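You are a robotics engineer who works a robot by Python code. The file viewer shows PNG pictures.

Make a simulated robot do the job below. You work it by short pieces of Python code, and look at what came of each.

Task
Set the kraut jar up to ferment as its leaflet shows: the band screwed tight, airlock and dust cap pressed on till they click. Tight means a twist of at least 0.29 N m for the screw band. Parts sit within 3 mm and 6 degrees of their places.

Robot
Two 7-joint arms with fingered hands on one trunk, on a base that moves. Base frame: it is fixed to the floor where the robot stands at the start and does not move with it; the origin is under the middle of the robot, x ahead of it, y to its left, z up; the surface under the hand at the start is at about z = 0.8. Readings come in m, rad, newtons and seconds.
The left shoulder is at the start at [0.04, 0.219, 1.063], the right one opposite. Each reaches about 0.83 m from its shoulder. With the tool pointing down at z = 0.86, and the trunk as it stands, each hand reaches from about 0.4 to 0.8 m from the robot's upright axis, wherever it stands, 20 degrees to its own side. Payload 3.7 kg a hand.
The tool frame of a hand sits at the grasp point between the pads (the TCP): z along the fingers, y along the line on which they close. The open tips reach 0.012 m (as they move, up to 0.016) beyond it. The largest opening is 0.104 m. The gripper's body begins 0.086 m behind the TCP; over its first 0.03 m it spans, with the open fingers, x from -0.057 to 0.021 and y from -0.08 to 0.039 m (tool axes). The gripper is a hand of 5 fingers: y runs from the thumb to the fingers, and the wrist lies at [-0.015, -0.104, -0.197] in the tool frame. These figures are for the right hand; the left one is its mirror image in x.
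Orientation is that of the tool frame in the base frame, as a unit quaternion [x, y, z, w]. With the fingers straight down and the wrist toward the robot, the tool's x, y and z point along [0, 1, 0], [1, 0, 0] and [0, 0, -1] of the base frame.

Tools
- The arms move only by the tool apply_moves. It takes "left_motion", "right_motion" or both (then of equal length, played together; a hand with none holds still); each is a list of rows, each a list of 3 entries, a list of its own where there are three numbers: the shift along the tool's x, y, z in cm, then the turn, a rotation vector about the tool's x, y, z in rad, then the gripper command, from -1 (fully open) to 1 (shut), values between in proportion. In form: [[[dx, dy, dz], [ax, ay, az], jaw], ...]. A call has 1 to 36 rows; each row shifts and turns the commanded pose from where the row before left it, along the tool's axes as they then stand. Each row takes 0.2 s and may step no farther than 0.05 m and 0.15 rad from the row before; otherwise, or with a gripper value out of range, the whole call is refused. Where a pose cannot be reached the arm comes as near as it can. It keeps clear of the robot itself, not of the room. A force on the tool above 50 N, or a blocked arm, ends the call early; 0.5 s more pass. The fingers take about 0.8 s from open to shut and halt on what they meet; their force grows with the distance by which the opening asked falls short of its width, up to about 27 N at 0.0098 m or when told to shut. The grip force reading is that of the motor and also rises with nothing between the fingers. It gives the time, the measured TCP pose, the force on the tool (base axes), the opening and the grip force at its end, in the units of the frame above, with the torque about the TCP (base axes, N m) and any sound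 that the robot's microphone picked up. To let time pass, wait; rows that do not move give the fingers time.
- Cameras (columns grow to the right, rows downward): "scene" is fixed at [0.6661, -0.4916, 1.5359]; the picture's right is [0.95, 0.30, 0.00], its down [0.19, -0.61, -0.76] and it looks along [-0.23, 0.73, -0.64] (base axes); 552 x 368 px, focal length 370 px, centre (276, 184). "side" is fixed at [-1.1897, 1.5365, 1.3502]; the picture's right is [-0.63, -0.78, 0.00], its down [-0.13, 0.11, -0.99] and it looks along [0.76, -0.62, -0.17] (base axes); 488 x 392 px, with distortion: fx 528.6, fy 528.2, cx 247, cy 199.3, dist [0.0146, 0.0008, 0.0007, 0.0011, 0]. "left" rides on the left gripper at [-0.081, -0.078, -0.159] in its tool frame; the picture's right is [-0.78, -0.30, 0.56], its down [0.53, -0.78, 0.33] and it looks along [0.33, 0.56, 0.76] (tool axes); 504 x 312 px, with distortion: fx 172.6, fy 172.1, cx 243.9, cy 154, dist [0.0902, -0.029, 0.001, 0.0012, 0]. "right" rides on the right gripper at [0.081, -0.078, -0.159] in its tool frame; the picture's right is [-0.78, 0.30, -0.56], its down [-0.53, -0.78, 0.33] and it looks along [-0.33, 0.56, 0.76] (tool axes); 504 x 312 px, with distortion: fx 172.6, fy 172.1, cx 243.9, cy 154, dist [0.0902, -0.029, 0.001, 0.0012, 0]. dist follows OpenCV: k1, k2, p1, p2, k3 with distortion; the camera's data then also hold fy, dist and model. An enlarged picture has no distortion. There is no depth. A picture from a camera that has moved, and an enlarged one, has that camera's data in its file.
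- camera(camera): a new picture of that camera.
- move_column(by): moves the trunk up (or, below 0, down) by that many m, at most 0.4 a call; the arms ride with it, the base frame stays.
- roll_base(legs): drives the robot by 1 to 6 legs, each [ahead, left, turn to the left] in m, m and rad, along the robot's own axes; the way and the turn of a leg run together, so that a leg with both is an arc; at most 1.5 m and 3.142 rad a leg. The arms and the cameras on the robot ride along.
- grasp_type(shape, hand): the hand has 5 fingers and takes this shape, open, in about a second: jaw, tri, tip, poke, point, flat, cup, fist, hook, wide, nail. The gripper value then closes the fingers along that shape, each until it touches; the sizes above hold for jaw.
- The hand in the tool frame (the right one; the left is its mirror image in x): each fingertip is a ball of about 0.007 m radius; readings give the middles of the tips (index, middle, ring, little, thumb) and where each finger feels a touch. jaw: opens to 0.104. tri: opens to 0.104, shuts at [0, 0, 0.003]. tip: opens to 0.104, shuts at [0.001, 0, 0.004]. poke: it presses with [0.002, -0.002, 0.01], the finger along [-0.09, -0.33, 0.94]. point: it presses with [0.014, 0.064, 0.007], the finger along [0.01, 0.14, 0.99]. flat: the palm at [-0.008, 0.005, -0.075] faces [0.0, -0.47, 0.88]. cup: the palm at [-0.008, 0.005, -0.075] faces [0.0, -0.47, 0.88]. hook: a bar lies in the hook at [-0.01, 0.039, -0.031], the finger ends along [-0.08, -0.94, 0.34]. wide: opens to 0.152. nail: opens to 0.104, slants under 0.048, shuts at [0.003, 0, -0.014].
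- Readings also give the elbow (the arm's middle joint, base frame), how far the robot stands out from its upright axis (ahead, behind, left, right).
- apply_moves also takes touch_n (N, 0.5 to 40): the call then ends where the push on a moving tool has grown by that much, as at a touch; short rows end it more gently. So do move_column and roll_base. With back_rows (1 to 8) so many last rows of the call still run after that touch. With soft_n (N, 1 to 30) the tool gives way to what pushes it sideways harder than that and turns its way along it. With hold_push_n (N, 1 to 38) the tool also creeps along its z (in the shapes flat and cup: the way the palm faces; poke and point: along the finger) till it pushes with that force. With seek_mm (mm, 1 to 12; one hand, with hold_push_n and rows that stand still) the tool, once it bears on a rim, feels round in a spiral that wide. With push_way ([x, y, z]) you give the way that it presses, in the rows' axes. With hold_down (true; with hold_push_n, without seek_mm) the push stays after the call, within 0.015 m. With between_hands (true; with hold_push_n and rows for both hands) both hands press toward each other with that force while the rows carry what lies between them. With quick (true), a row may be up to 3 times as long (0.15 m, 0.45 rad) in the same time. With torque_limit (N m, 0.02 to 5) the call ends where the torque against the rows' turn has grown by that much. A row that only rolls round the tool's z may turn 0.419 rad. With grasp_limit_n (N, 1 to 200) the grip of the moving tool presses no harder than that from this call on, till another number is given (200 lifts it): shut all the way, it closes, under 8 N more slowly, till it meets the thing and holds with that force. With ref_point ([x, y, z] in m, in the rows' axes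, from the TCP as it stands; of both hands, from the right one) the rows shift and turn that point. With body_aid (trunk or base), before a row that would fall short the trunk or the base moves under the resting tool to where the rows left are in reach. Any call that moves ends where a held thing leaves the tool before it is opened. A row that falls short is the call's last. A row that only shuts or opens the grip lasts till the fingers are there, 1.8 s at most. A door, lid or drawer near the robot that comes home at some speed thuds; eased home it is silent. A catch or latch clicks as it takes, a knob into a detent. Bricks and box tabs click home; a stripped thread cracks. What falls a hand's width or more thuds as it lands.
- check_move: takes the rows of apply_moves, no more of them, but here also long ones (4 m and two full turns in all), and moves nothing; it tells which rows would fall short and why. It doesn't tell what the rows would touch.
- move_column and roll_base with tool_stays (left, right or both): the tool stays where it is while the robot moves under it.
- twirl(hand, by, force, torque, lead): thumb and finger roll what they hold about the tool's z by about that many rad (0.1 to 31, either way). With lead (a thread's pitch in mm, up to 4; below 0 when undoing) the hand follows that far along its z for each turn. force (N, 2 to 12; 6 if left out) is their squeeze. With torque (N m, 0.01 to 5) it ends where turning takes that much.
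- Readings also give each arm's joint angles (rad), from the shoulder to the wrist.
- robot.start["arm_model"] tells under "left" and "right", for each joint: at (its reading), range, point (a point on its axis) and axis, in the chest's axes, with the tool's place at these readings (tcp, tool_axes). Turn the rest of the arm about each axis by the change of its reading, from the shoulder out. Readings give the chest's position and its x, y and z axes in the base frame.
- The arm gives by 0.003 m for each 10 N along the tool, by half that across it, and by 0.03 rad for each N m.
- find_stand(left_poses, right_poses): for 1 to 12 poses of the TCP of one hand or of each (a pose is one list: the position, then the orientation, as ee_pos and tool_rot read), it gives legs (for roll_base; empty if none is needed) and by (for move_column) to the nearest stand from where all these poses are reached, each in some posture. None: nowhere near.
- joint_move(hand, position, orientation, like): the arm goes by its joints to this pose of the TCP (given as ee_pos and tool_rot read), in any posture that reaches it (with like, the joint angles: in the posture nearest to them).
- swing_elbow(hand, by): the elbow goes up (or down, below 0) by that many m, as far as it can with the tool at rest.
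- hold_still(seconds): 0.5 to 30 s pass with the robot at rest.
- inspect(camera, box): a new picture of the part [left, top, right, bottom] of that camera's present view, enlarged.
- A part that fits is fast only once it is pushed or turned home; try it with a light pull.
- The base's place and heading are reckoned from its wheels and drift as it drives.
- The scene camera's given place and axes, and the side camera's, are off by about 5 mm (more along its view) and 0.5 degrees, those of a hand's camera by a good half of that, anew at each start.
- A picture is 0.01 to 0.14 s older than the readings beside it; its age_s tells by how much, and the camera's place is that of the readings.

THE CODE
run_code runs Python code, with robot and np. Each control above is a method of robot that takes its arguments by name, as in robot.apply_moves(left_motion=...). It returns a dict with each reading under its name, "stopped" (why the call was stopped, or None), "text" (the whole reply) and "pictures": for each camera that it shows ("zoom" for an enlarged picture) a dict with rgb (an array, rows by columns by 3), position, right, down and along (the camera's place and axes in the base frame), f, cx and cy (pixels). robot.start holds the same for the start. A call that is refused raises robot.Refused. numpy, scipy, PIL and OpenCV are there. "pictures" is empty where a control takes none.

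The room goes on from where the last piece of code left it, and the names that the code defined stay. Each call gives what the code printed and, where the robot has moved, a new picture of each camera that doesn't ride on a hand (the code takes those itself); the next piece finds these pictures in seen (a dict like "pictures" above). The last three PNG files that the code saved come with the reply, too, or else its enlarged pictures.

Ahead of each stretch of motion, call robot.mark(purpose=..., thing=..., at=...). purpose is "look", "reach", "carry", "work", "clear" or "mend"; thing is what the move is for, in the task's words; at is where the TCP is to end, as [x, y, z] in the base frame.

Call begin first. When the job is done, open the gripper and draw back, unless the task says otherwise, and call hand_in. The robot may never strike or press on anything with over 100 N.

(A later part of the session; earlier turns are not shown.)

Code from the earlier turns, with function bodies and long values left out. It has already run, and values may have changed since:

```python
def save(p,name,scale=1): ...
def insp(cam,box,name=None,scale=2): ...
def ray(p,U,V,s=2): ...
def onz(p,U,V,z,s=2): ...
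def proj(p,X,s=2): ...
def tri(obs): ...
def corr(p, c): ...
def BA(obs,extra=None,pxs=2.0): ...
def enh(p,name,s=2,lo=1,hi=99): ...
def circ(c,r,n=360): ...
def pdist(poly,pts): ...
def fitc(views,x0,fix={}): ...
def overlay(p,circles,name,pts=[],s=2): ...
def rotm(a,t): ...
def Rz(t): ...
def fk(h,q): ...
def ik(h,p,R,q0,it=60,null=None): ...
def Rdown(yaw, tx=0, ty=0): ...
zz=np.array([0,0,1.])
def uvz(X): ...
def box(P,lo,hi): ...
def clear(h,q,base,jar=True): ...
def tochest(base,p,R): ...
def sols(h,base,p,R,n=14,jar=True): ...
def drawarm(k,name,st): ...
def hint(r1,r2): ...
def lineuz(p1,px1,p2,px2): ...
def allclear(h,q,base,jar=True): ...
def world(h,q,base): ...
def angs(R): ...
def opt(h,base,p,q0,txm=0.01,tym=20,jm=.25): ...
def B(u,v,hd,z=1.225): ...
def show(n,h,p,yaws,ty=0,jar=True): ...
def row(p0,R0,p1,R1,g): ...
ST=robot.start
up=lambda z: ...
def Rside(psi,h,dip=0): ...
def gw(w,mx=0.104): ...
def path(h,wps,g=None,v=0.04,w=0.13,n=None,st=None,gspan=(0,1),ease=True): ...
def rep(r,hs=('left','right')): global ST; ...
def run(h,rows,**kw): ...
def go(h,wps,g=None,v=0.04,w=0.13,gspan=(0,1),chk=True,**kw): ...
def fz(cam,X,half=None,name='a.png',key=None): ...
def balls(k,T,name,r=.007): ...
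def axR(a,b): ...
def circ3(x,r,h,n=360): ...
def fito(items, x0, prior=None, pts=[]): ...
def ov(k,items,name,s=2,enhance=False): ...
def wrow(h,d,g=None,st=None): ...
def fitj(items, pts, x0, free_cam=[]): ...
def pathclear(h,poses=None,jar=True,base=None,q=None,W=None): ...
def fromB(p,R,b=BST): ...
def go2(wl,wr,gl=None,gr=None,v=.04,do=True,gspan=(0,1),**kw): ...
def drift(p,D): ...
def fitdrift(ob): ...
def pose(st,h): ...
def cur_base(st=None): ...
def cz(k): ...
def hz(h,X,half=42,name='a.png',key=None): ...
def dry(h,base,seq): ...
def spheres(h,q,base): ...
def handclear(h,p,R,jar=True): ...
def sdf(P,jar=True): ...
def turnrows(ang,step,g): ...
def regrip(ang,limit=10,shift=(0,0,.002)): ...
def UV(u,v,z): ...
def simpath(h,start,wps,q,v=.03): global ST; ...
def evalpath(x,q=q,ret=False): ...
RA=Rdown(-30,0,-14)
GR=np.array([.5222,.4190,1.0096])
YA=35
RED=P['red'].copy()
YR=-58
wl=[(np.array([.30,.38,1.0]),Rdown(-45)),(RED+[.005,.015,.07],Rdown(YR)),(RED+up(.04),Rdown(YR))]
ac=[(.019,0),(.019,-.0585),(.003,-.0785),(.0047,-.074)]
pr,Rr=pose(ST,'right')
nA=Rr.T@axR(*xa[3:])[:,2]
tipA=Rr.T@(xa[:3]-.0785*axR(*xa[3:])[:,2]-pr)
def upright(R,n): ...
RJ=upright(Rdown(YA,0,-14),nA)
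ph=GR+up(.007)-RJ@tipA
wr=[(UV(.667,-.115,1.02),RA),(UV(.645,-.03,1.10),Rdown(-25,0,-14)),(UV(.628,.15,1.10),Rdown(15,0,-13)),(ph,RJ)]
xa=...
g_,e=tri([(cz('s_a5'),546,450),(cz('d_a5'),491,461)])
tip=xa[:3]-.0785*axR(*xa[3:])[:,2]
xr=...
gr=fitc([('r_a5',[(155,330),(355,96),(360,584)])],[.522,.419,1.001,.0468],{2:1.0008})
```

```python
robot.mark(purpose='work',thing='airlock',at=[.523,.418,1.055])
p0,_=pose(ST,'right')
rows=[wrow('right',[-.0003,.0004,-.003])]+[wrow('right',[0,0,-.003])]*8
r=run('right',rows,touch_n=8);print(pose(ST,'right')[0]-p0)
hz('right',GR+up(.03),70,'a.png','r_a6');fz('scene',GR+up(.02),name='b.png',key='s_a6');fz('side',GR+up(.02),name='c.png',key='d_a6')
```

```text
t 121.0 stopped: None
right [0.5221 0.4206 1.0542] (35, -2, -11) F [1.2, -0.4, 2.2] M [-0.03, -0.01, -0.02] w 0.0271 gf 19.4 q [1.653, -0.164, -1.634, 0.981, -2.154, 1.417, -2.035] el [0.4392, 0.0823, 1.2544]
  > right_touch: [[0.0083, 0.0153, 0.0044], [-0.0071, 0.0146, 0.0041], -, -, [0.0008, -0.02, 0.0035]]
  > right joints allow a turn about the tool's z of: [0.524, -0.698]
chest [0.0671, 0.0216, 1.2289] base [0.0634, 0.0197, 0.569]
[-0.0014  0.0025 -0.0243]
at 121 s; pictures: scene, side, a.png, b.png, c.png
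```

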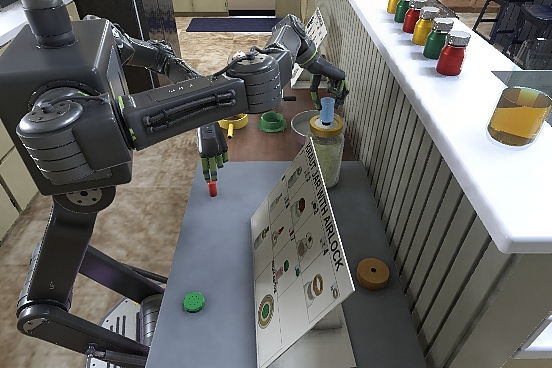

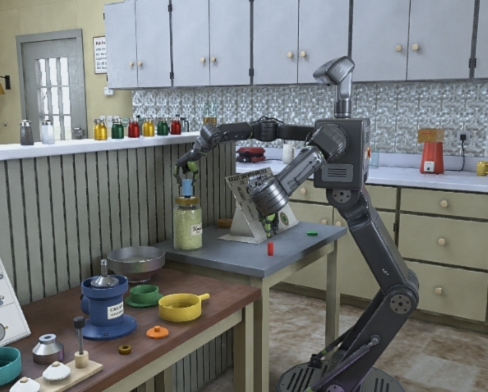

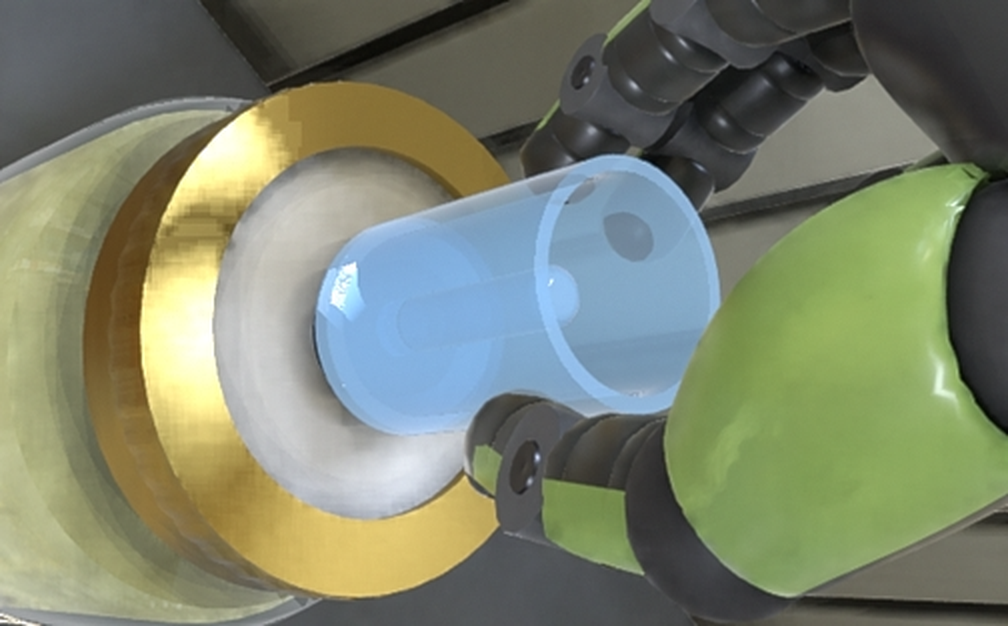

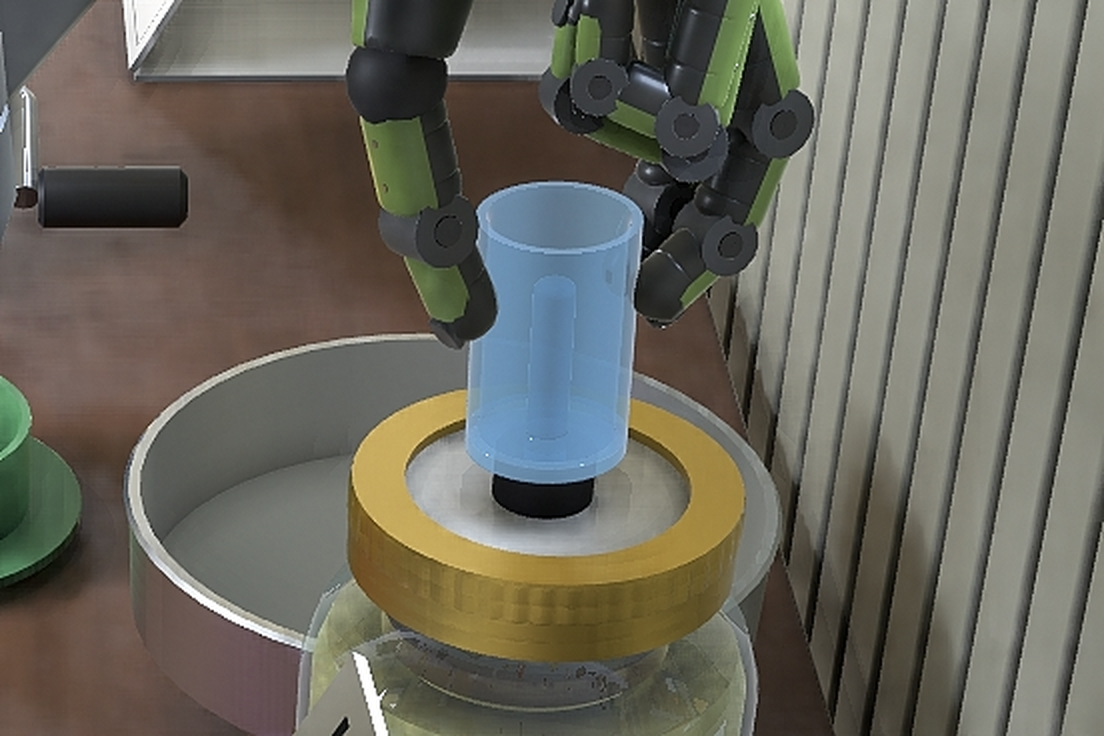

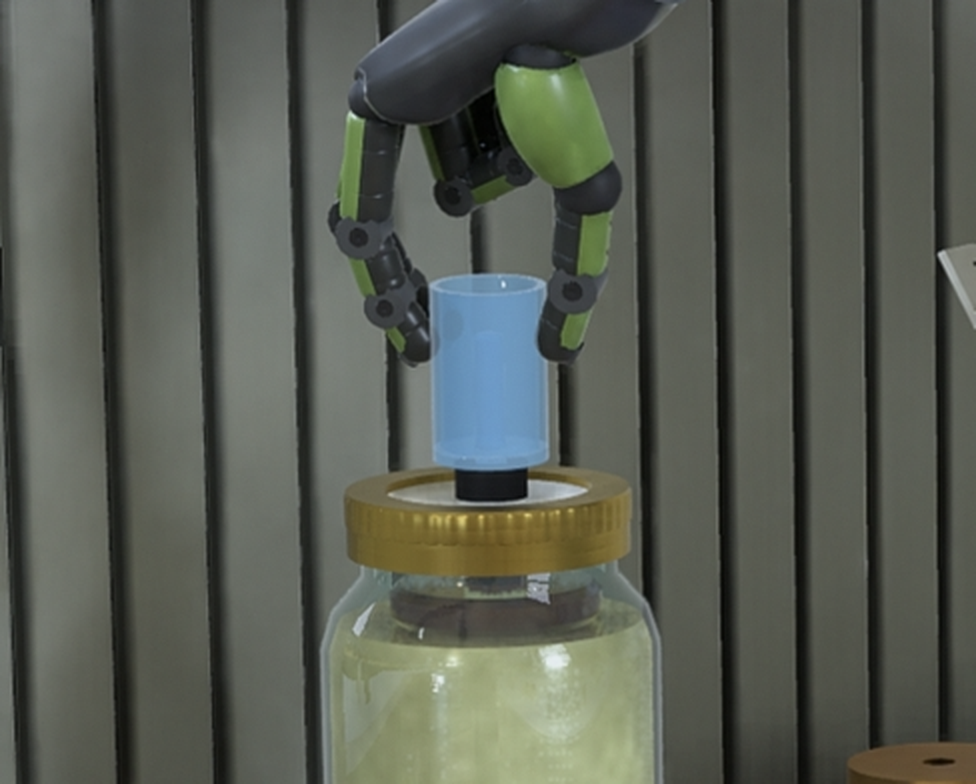

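```python
p0,R0_=pose(ST,'right')
r=run('right',[[[0,0,0],[0,0,0],1.0]]*8,hold_push_n=15,push_way=(R0_.T@-zz).tolist(),grasp_limit_n=27);print(pose(ST,'right')[0]-p0)
fz('scene',GR+up(.02),name='b.png',key='s_a7');fz('side',GR+up(.02),name='c.png',key='d_a7')
```

```text
t 122.7 stopped: None
right [0.5234 0.4205 1.0535] (35, -2, -11) F [1.8, -3.5, 15.8] M [-0.05, 0.05, -0.1] w 0.0251 gf 26.8 q [1.648, -0.166, -1.639, 0.972, -2.159, 1.41, -2.032] el [0.4376, 0.0826, 1.2532]
  > left_mean force: [-0.04, 0.1, 0.08]
  > right_mean force: [1.73, -3.66, 12.52]
  > right_touch: [[0.0085, 0.0173, 0.0032], [-0.0079, 0.0152, 0.0029], -, -, [0.0007, -0.0196, 0.0032]]
  > right joints allow a turn about the tool's z of: [0.524, -0.698]
  > heard: snap
chest [0.0658, 0.019, 1.2301] base [0.0634, 0.0197, 0.569]
[ 0.0013 -0.0002 -0.0007]
at 123 s; pictures: scene, side, b.png, c.png
```

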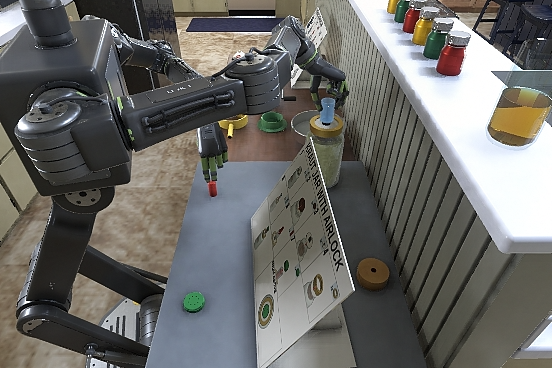

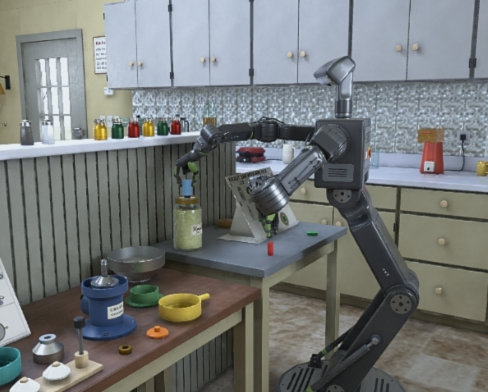

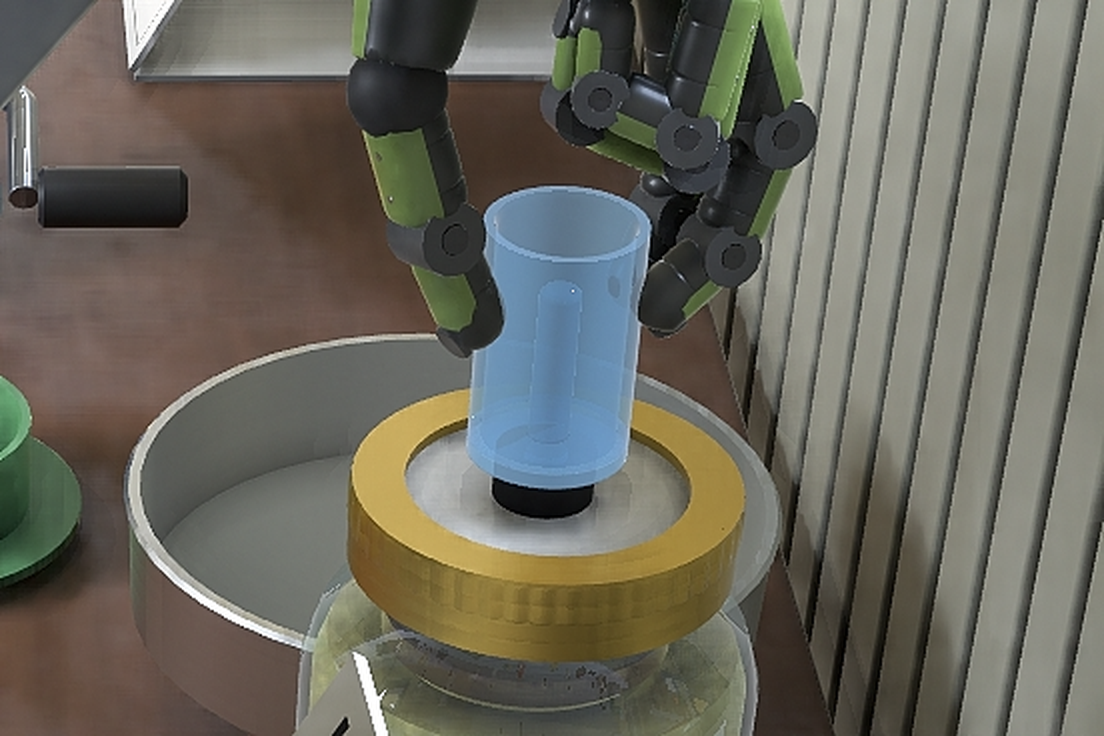

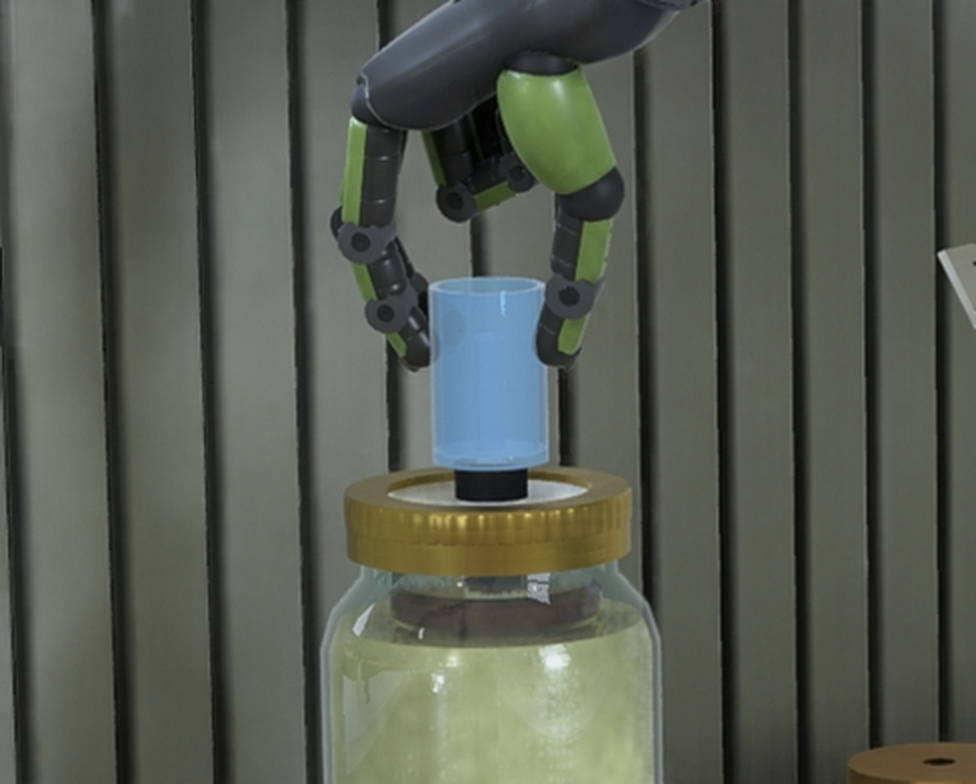

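```python
p0,_=pose(ST,'right')
r=run('right',[wrow('right',[0,0,.002])]*3+[wrow('right',[0,0,0])]*2);print(pose(ST,'right')[0]-p0)
fz('side',GR+up(.02),name='c.png',key='d_a8')
```

```text
t 123.8 stopped: None
right [0.5239 0.4193 1.0537] (35, -2, -11) F [0.1, -3.2, 5.7] M [-0.06, 0.05, -0.08] w 0.0246 gf 26.9 q [1.651, -0.164, -1.637, 0.974, -2.152, 1.414, -2.035] el [0.4386, 0.0776, 1.2525]
  > left_mean force: [0.09, 0.24, 0.14]
  > right_mean force: [0.89, -4.68, 5.8]
  > right_touch: [[0.0078, 0.0173, 0.0042], [-0.0079, 0.0151, 0.0028], -, -, [0.0002, -0.0196, 0.0034]]
  > right joints allow a turn about the tool's z of: [0.524, -0.698]
chest [0.066, 0.0208, 1.2286] base [0.0634, 0.0197, 0.569]
[ 0.0005 -0.0012  0.0002]
at 124 s; pictures: scene, side, c.png
```

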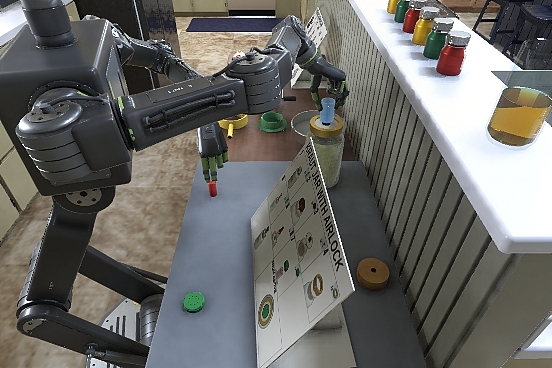

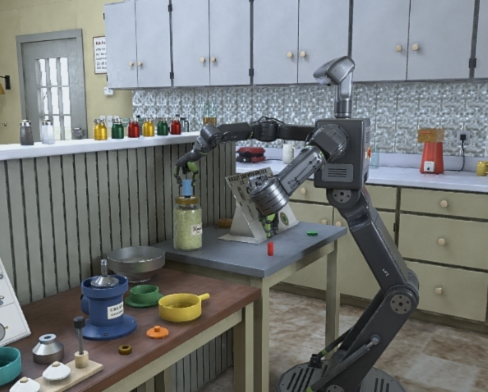

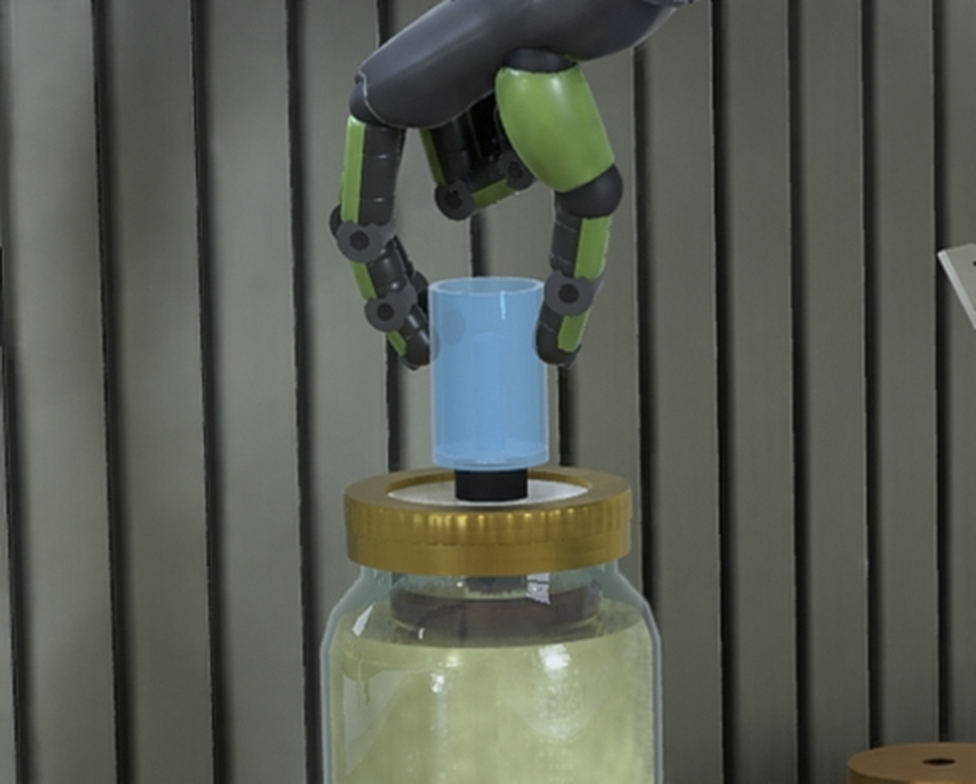

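```python
r=run('right',[wrow('right',[.0004,-.002,.001]),wrow('right',[0,0,.0018]),wrow('right',[0,0,.0017])]+[wrow('right',[0,0,0])]*2);print(pose(ST,'right')[0]-p0)
fz('side',GR+up(.02),name='c.png',key='d_a8')
```

```text
t 124.9 stopped: None
right [0.5244 0.4194 1.0557] (35, -2, -11) F [2.7, -1.0, -1.6] M [0.04, 0.01, 0.0] w 0.0241 gf 26.8 q [1.655, -0.154, -1.637, 0.997, -2.15, 1.421, -2.028] el [0.4418, 0.079, 1.2543]
  > left_mean force: [0.12, -0.35, 0.22]
  > right_mean force: [2.36, -0.41, -1.2]
  > right_touch: [[0.0082, 0.0167, 0.005], [-0.0063, 0.0147, 0.0033], -, -, [0.0017, -0.0187, 0.0036]]
  > right joints allow a turn about the tool's z of: [0.524, -0.698]
chest [0.0684, 0.0229, 1.2296] base [0.0634, 0.0197, 0.569]
[ 0.001  -0.0011  0.0022]
at 125 s; pictures: scene, side, c.png
```

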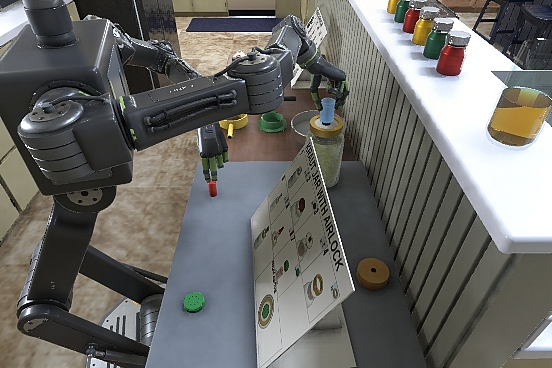

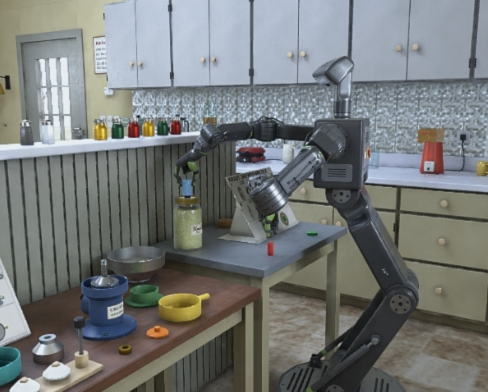

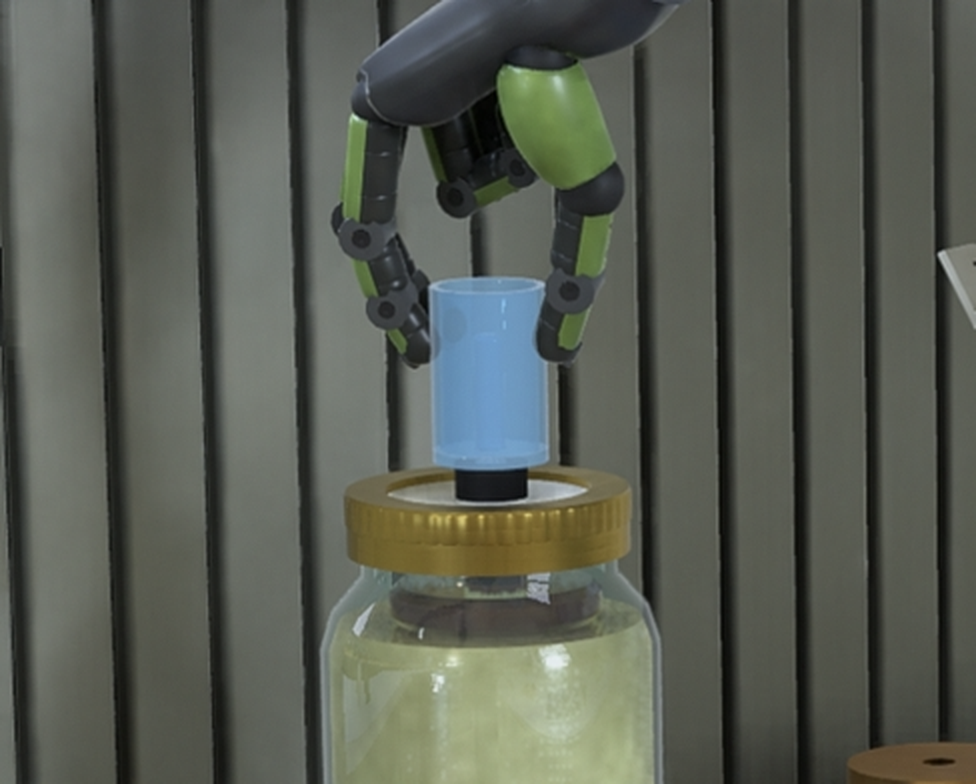

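```python
r=run('right',[wrow('right',[.0008,0,.0012])]+[wrow('right',[0,0,0])]*2)
fz('side',GR+up(.02),name='c.png',key='d_a9');hz('left',RED,50,'a.png','l_r3');ov('l_r3',[(RED,[(.0116,-.002),(.0116,-.047),(.0095,0)])],'a.png')
```

```text
t 125.6 stopped: None
right [0.5243 0.4193 1.0559] (35, -2, -11) F [2.9, -0.2, -3.7] M [0.04, 0.0, -0.03] w 0.0241 gf 27.2 q [1.656, -0.152, -1.637, 1.0, -2.149, 1.421, -2.028] el [0.4424, 0.0781, 1.254]
  > left_mean force: [-0.09, -0.34, -0.2]
  > right_mean force: [2.94, 0.71, -3.58]
  > right_touch: [[0.0075, 0.0176, 0.0061], [-0.0077, 0.0153, 0.0042], -, -, [0.0017, -0.0186, 0.0029]]
  > right joints allow a turn about the tool's z of: [0.524, -0.698]
chest [0.0687, 0.0232, 1.2296] base [0.0634, 0.0197, 0.569]
at 126 s; pictures: scene, side, c.png, a.png
```

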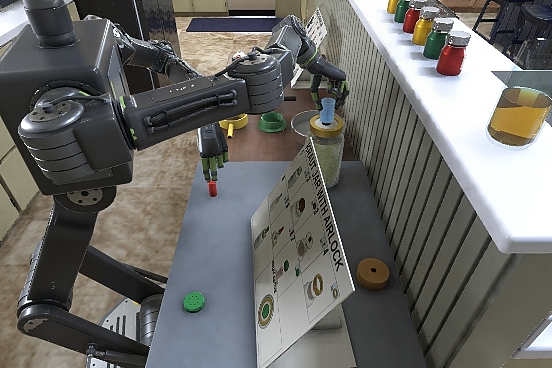

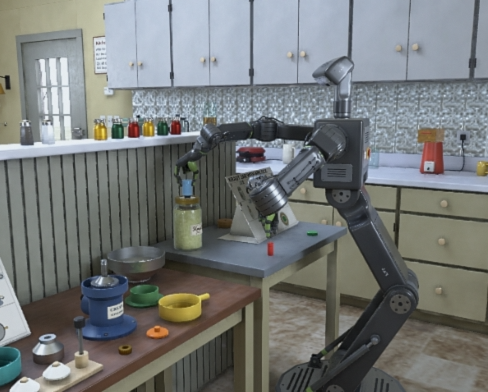

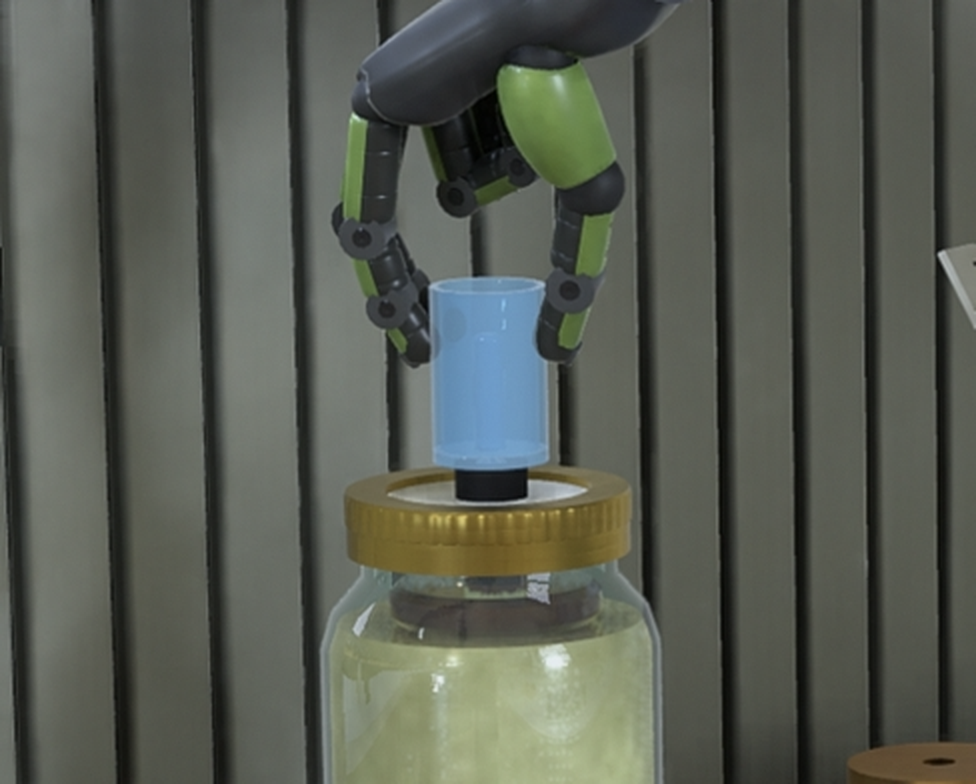

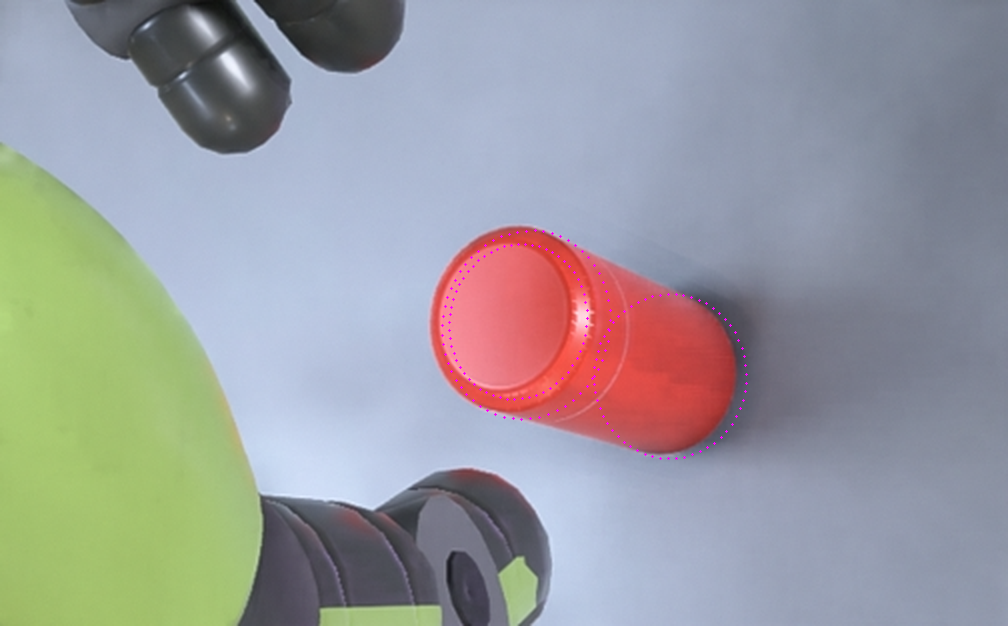

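```python
pr,Rr=pose(ST,'right');cb=cur_base()
def ch(x,y,z,b=None):
    b=b or cur_base();return Rz(b[2])@np.array([x,y,0])+[b[0],b[1],z]
PARK=ch(.42,-.27,1.19)
robot.mark(purpose='clear',thing='airlock',at=PARK.tolist())
g=gw(.062)
r=run('right',[[[0,0,0],[0,0,0],g]])
pr,Rr=pose(ST,'right')
wr=[(pr+up(.055),Rr),(np.array([.52,.25,1.16]),Rdown(32,0,-5)),(PARK,Rdown(30))]
path('right',wr);pathclear('right');print(PARK)
r=go('right',wr,g=gw(.08),gspan=(.3,1))
fz('scene',GR+up(.03),name='b.png',key='s_a10');fz('side',GR+up(.03),name='c.png',key='d_a10');hz('left',RED,50,'a.png','l_r4')
```

```text
t 127.9 stopped: None
right [0.5247 0.4189 1.0559] (35, -2, -11) F [0.7, 0.0, 0.8] M [-0.01, 0.01, 0.0] w 0.0615 gf 0.0 q [1.655, -0.15, -1.637, 0.998, -2.15, 1.417, -2.028] el [0.4457, 0.0781, 1.2552]
  > left_mean force: [0.2, 0.14, 0.01]
  > right_mean force: [0.59, 0.36, 0.06]
  > right joints allow a turn about the tool's z of: [0.524, -0.698]
chest [0.0666, 0.0241, 1.2291] base [0.0634, 0.0197, 0.569]
clear arm (0.057, 'fing', 'counter', 2) hand (0.057, 'fing', 'counter', 2) of 14 end q [ 1.84  1.18 -1.28  2.16 -1.74  1.63 -2.15] err 0.0
[0.5686 0.0243 1.19  ]
t 131.9 stopped: None
right [0.5701 0.0241 1.1929] (30, 0, 0) F [0.6, 1.2, 0.0] M [0.0, -0.02, -0.01] w 0.0794 gf 0.0 q [1.815, 1.171, -1.251, 2.143, -1.742, 1.634, -2.159] el [0.4814, -0.3143, 1.2729]
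  > right joints allow a turn about the tool's z of: [5.411, -0.698]
chest [0.0672, 0.0195, 1.2303] base [0.0634, 0.0197, 0.569]
at 132 s; pictures: scene, side, b.png, c.png, a.png
```

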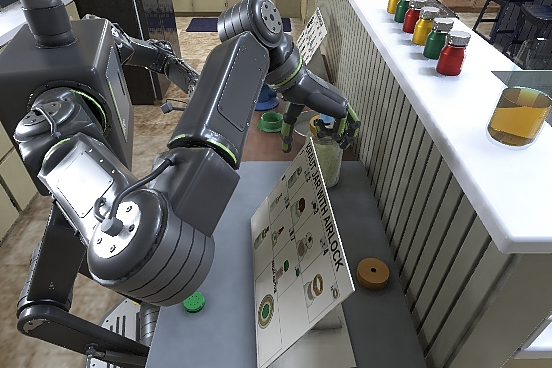

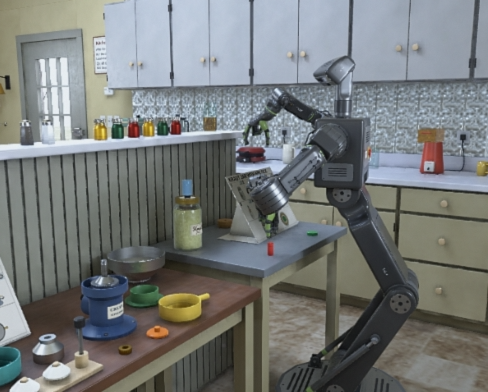

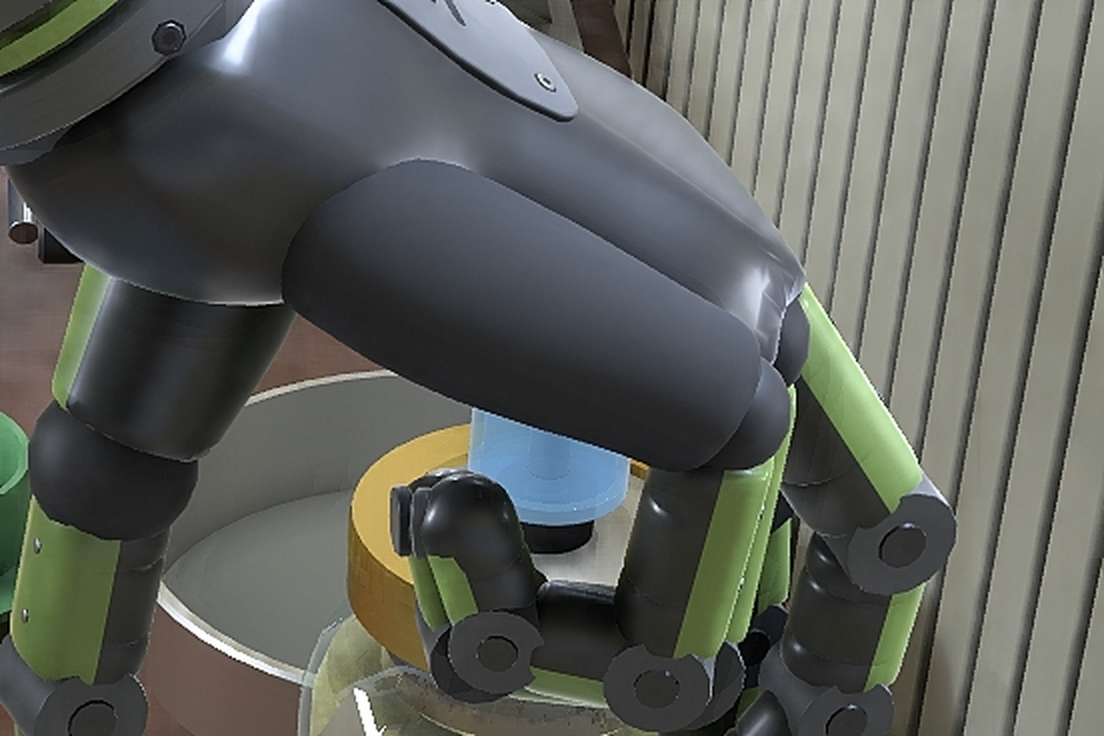

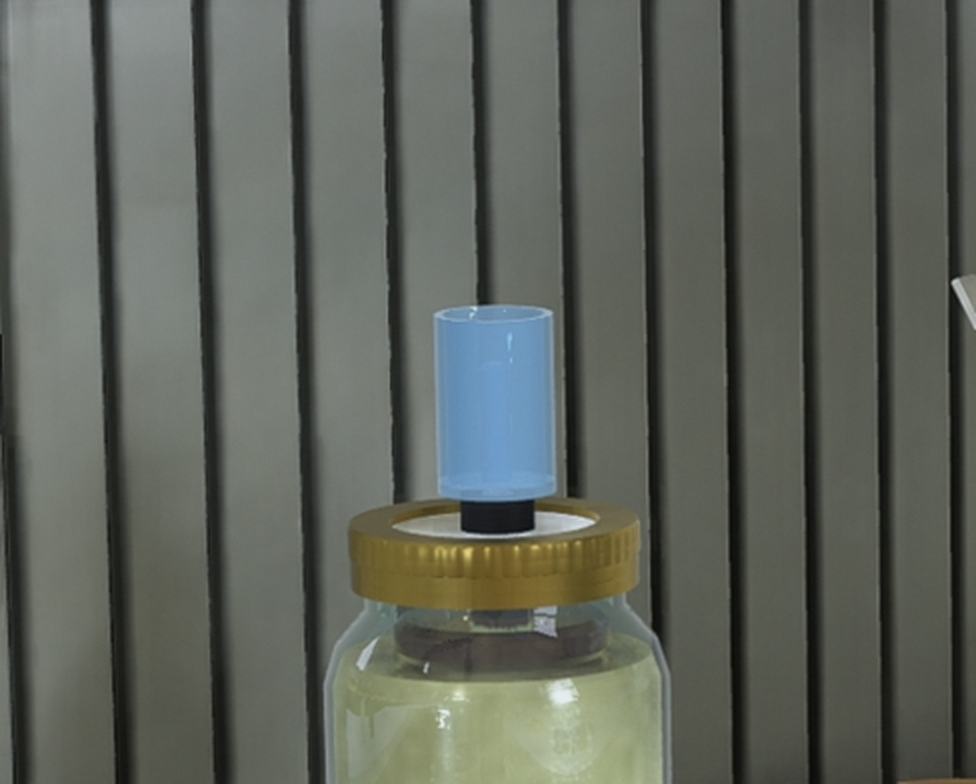

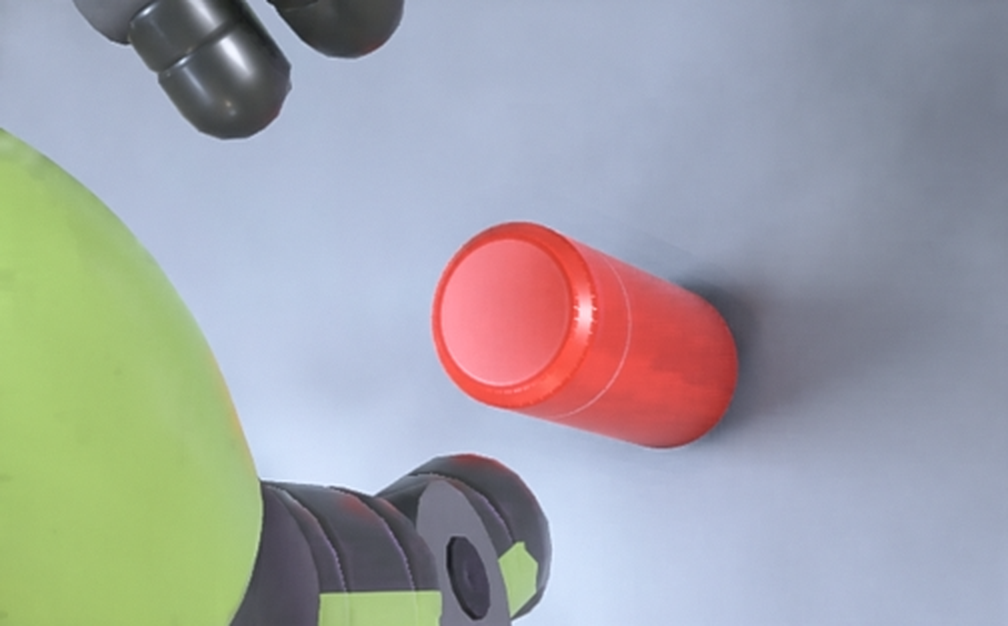

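```python
x=fito([('l_r4',.0116,-.002,[(432,320),(520,222),(470,395)]),('l_r4',.0116,-.047,[(738,370),(668,447),(715,308)])],np.r_[RED,0,0],prior=[.005,.005,.001,.001,.001],pts=[('l_r4',0,(506,312))])
R=Rdown(YR);pg=np.array([x[0],x[1],x[2]-.0028])+R@[.0003,.0006,0]
robot.mark(purpose='reach',thing='red float',at=pg.tolist())
rows=path('left',[(pg,R)],g=gw(.036),v=.015)
r=run('left',rows)
hz('left',RED,50,'a.png','l_r5')
pl,Rl=pose(ST,'left');print('red in tool',Rl.T@(x[:3]-pl))
```

```text
fit [0.2334 0.2427 0.8467] normal [0.0001 0.0001 1.    ] tilt deg 0.0 sd [0.4 0.1 0.7 1.  1. ] res [ 1.  -0.6 -1.1  1.  -0.9 -0.2  0.4 -0.9  0.5 -0.3 -0.  -0.2  0.1]
t 133.9 stopped: None
left [0.2329 0.2425 0.8424] (-59, 0, 0) F [0.7, 0.0, -0.6] M [-0.01, 0.01, 0.01] w 0.0366 gf 0.0 q [0.607, 0.967, -1.236, 2.227, 1.171, -0.913, -0.517] el [-0.0552, 0.5, 1.0764]
  > left joints allow a turn about the tool's z of: [4.014, -2.618]
chest [0.0671, 0.0193, 1.2303] base [0.0634, 0.0197, 0.569]
red in tool [ 0.0006  0.0002 -0.0043]
at 134 s; pictures: scene, side, a.png
```

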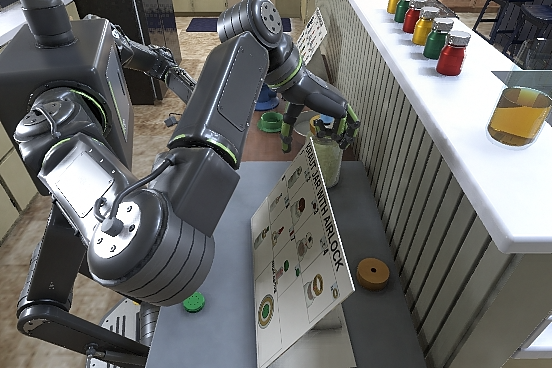

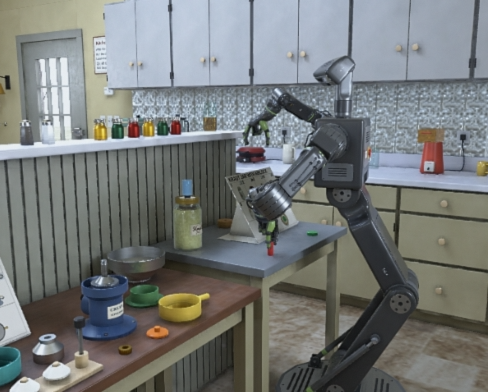

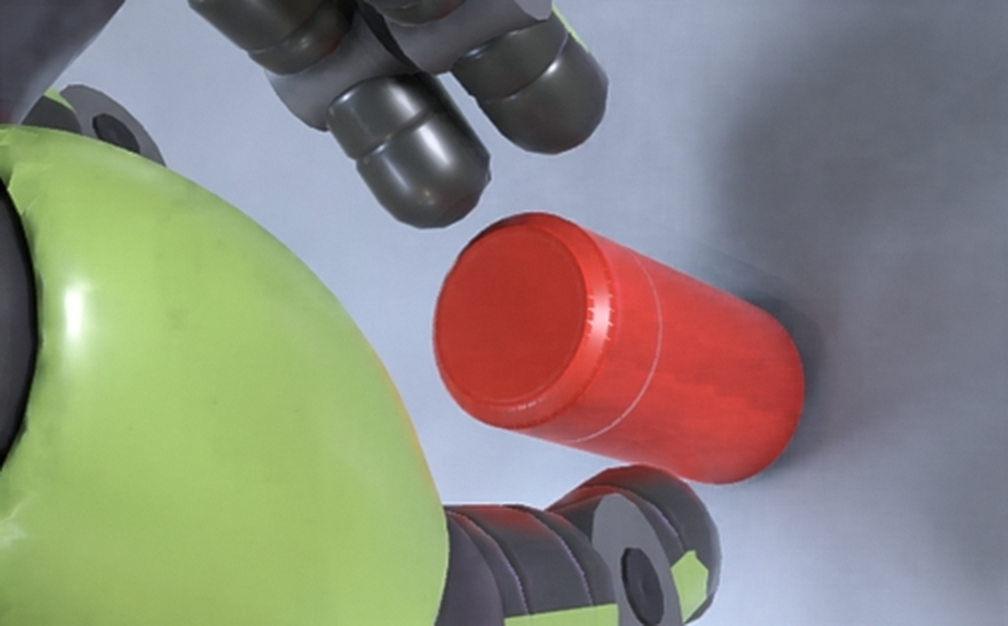

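```python
r=run('left',[[[0,0,0],[0,0,0],1.0]],grasp_limit_n=7);print(r['left_fingertips'])
hz('left',RED,50,'a.png','l_r6');fz('side',RED,name='c.png',key='d_r6')
```

```text
t 135.2 stopped: None
left [0.233  0.2424 0.8424] (-59, 0, 0) F [0.6, -0.4, -0.3] M [0.01, 0.07, -0.03] w 0.0177 gf 4.7 q [0.607, 0.967, -1.236, 2.227, 1.171, -0.913, -0.517] el [-0.0515, 0.4959, 1.075]
  > left_mean force: [0.19, -0.01, 0.05]
  > left_touch: [[-0.0061, 0.0098, 0.0042], [0.0055, 0.0109, 0.003], -, -, [0.0005, -0.0116, 0.0029]]
  > right_mean force: [0.17, 0.12, 0.04]
  > left joints allow a turn about the tool's z of: [4.014, -2.618]
chest [0.0671, 0.0194, 1.2303] base [0.0634, 0.0197, 0.569]
[[-0.009, 0.0135, 0.0037], [0.0086, 0.0161, 0.0036], [0.0248, -0.0062, -0.0558], [0.0362, -0.0084, -0.0629], [0.0003, -0.0158, 0.0027]]
at 135 s; pictures: scene, side, a.png, c.png
```

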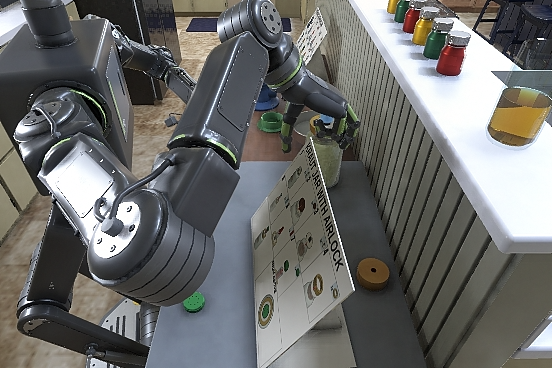

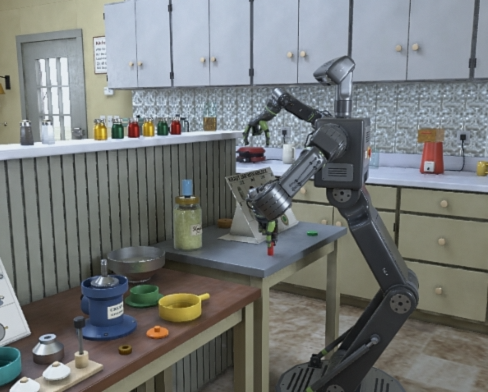

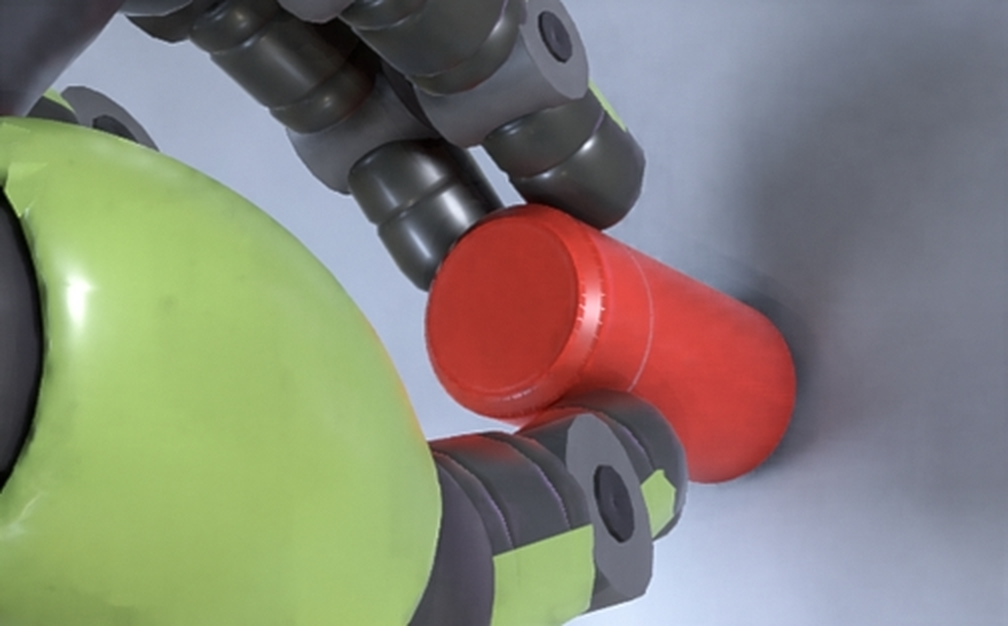

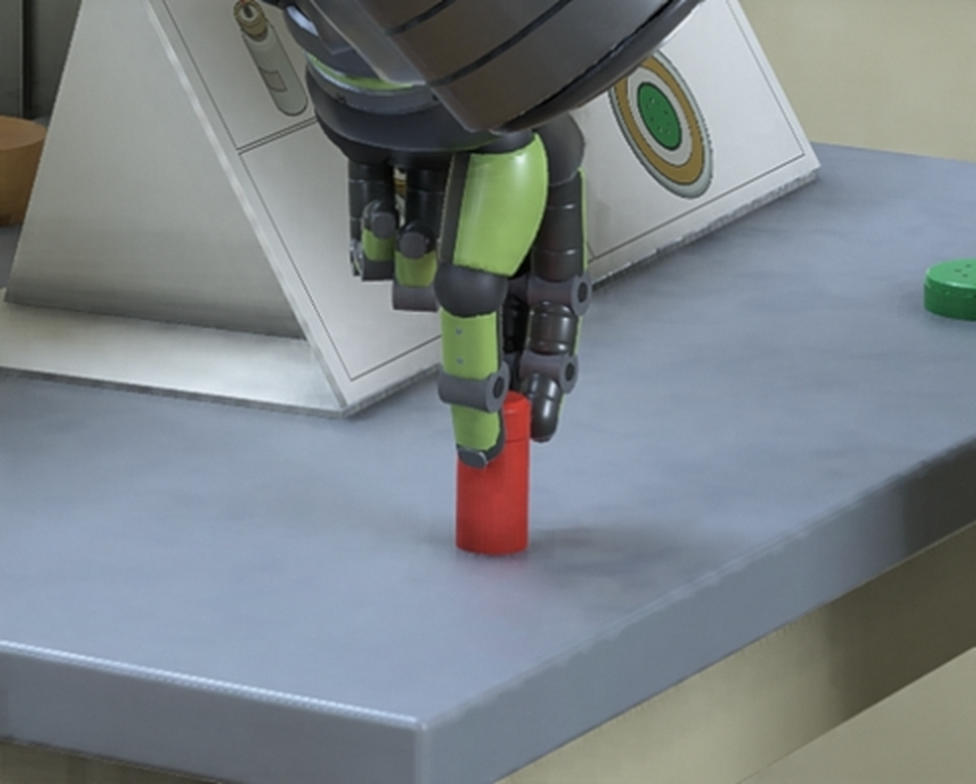

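```python
AT=np.array([.5225,.4192,1.0681])
pl,Rl=pose(ST,'left');R=Rdown(8);ph=np.array([AT[0],AT[1],1.120])-R@[.0003,0,0]
wp=[(pl+[.002,.002,.035],Rl),(np.array([.345,.335,1.04]),Rdown(-35)),(np.array([.46,.39,1.128]),Rdown(-5)),(ph,R)]
path('left',wp,v=.035);pathclear('left')
robot.mark(purpose='carry',thing='red float',at=[float(AT[0]),float(AT[1]),1.082])
r=go('left',wp,v=.035)
hz('left',AT+up(.015),60,'a.png','l_r7');hz('right',AT+up(.01),42,'b.png','r_r7');fz('side',AT+up(.0),name='c.png',key='d_r7')
```

```text
clear arm (0.037, 'fing', 'red', 0) hand (0.037, 'fing', 'red', 0) of 16 end q [ 1.43  0.47 -1.06  1.44  1.1  -1.41  0.42] err 0.0
t 139.0 stopped: None
left [0.5231 0.4208 1.1224] (8, 0, 1) F [0.2, 0.5, -0.4] M [-0.05, 0.04, 0.01] w 0.0168 gf 7.2 q [1.428, 0.466, -1.042, 1.454, 1.077, -1.426, 0.429] el [0.1612, 0.491, 1.1998]
  > left_touch: [[-0.0046, 0.0106, 0.0041], [0.0055, 0.0112, 0.0034], -, -, [0.0012, -0.0109, 0.0033]]
  > left joints allow a turn about the tool's z of: [1.396, -2.094]
chest [0.0694, 0.0201, 1.2307] base [0.0634, 0.0197, 0.569]
at 139 s; pictures: scene, side, a.png, b.png, c.png
```

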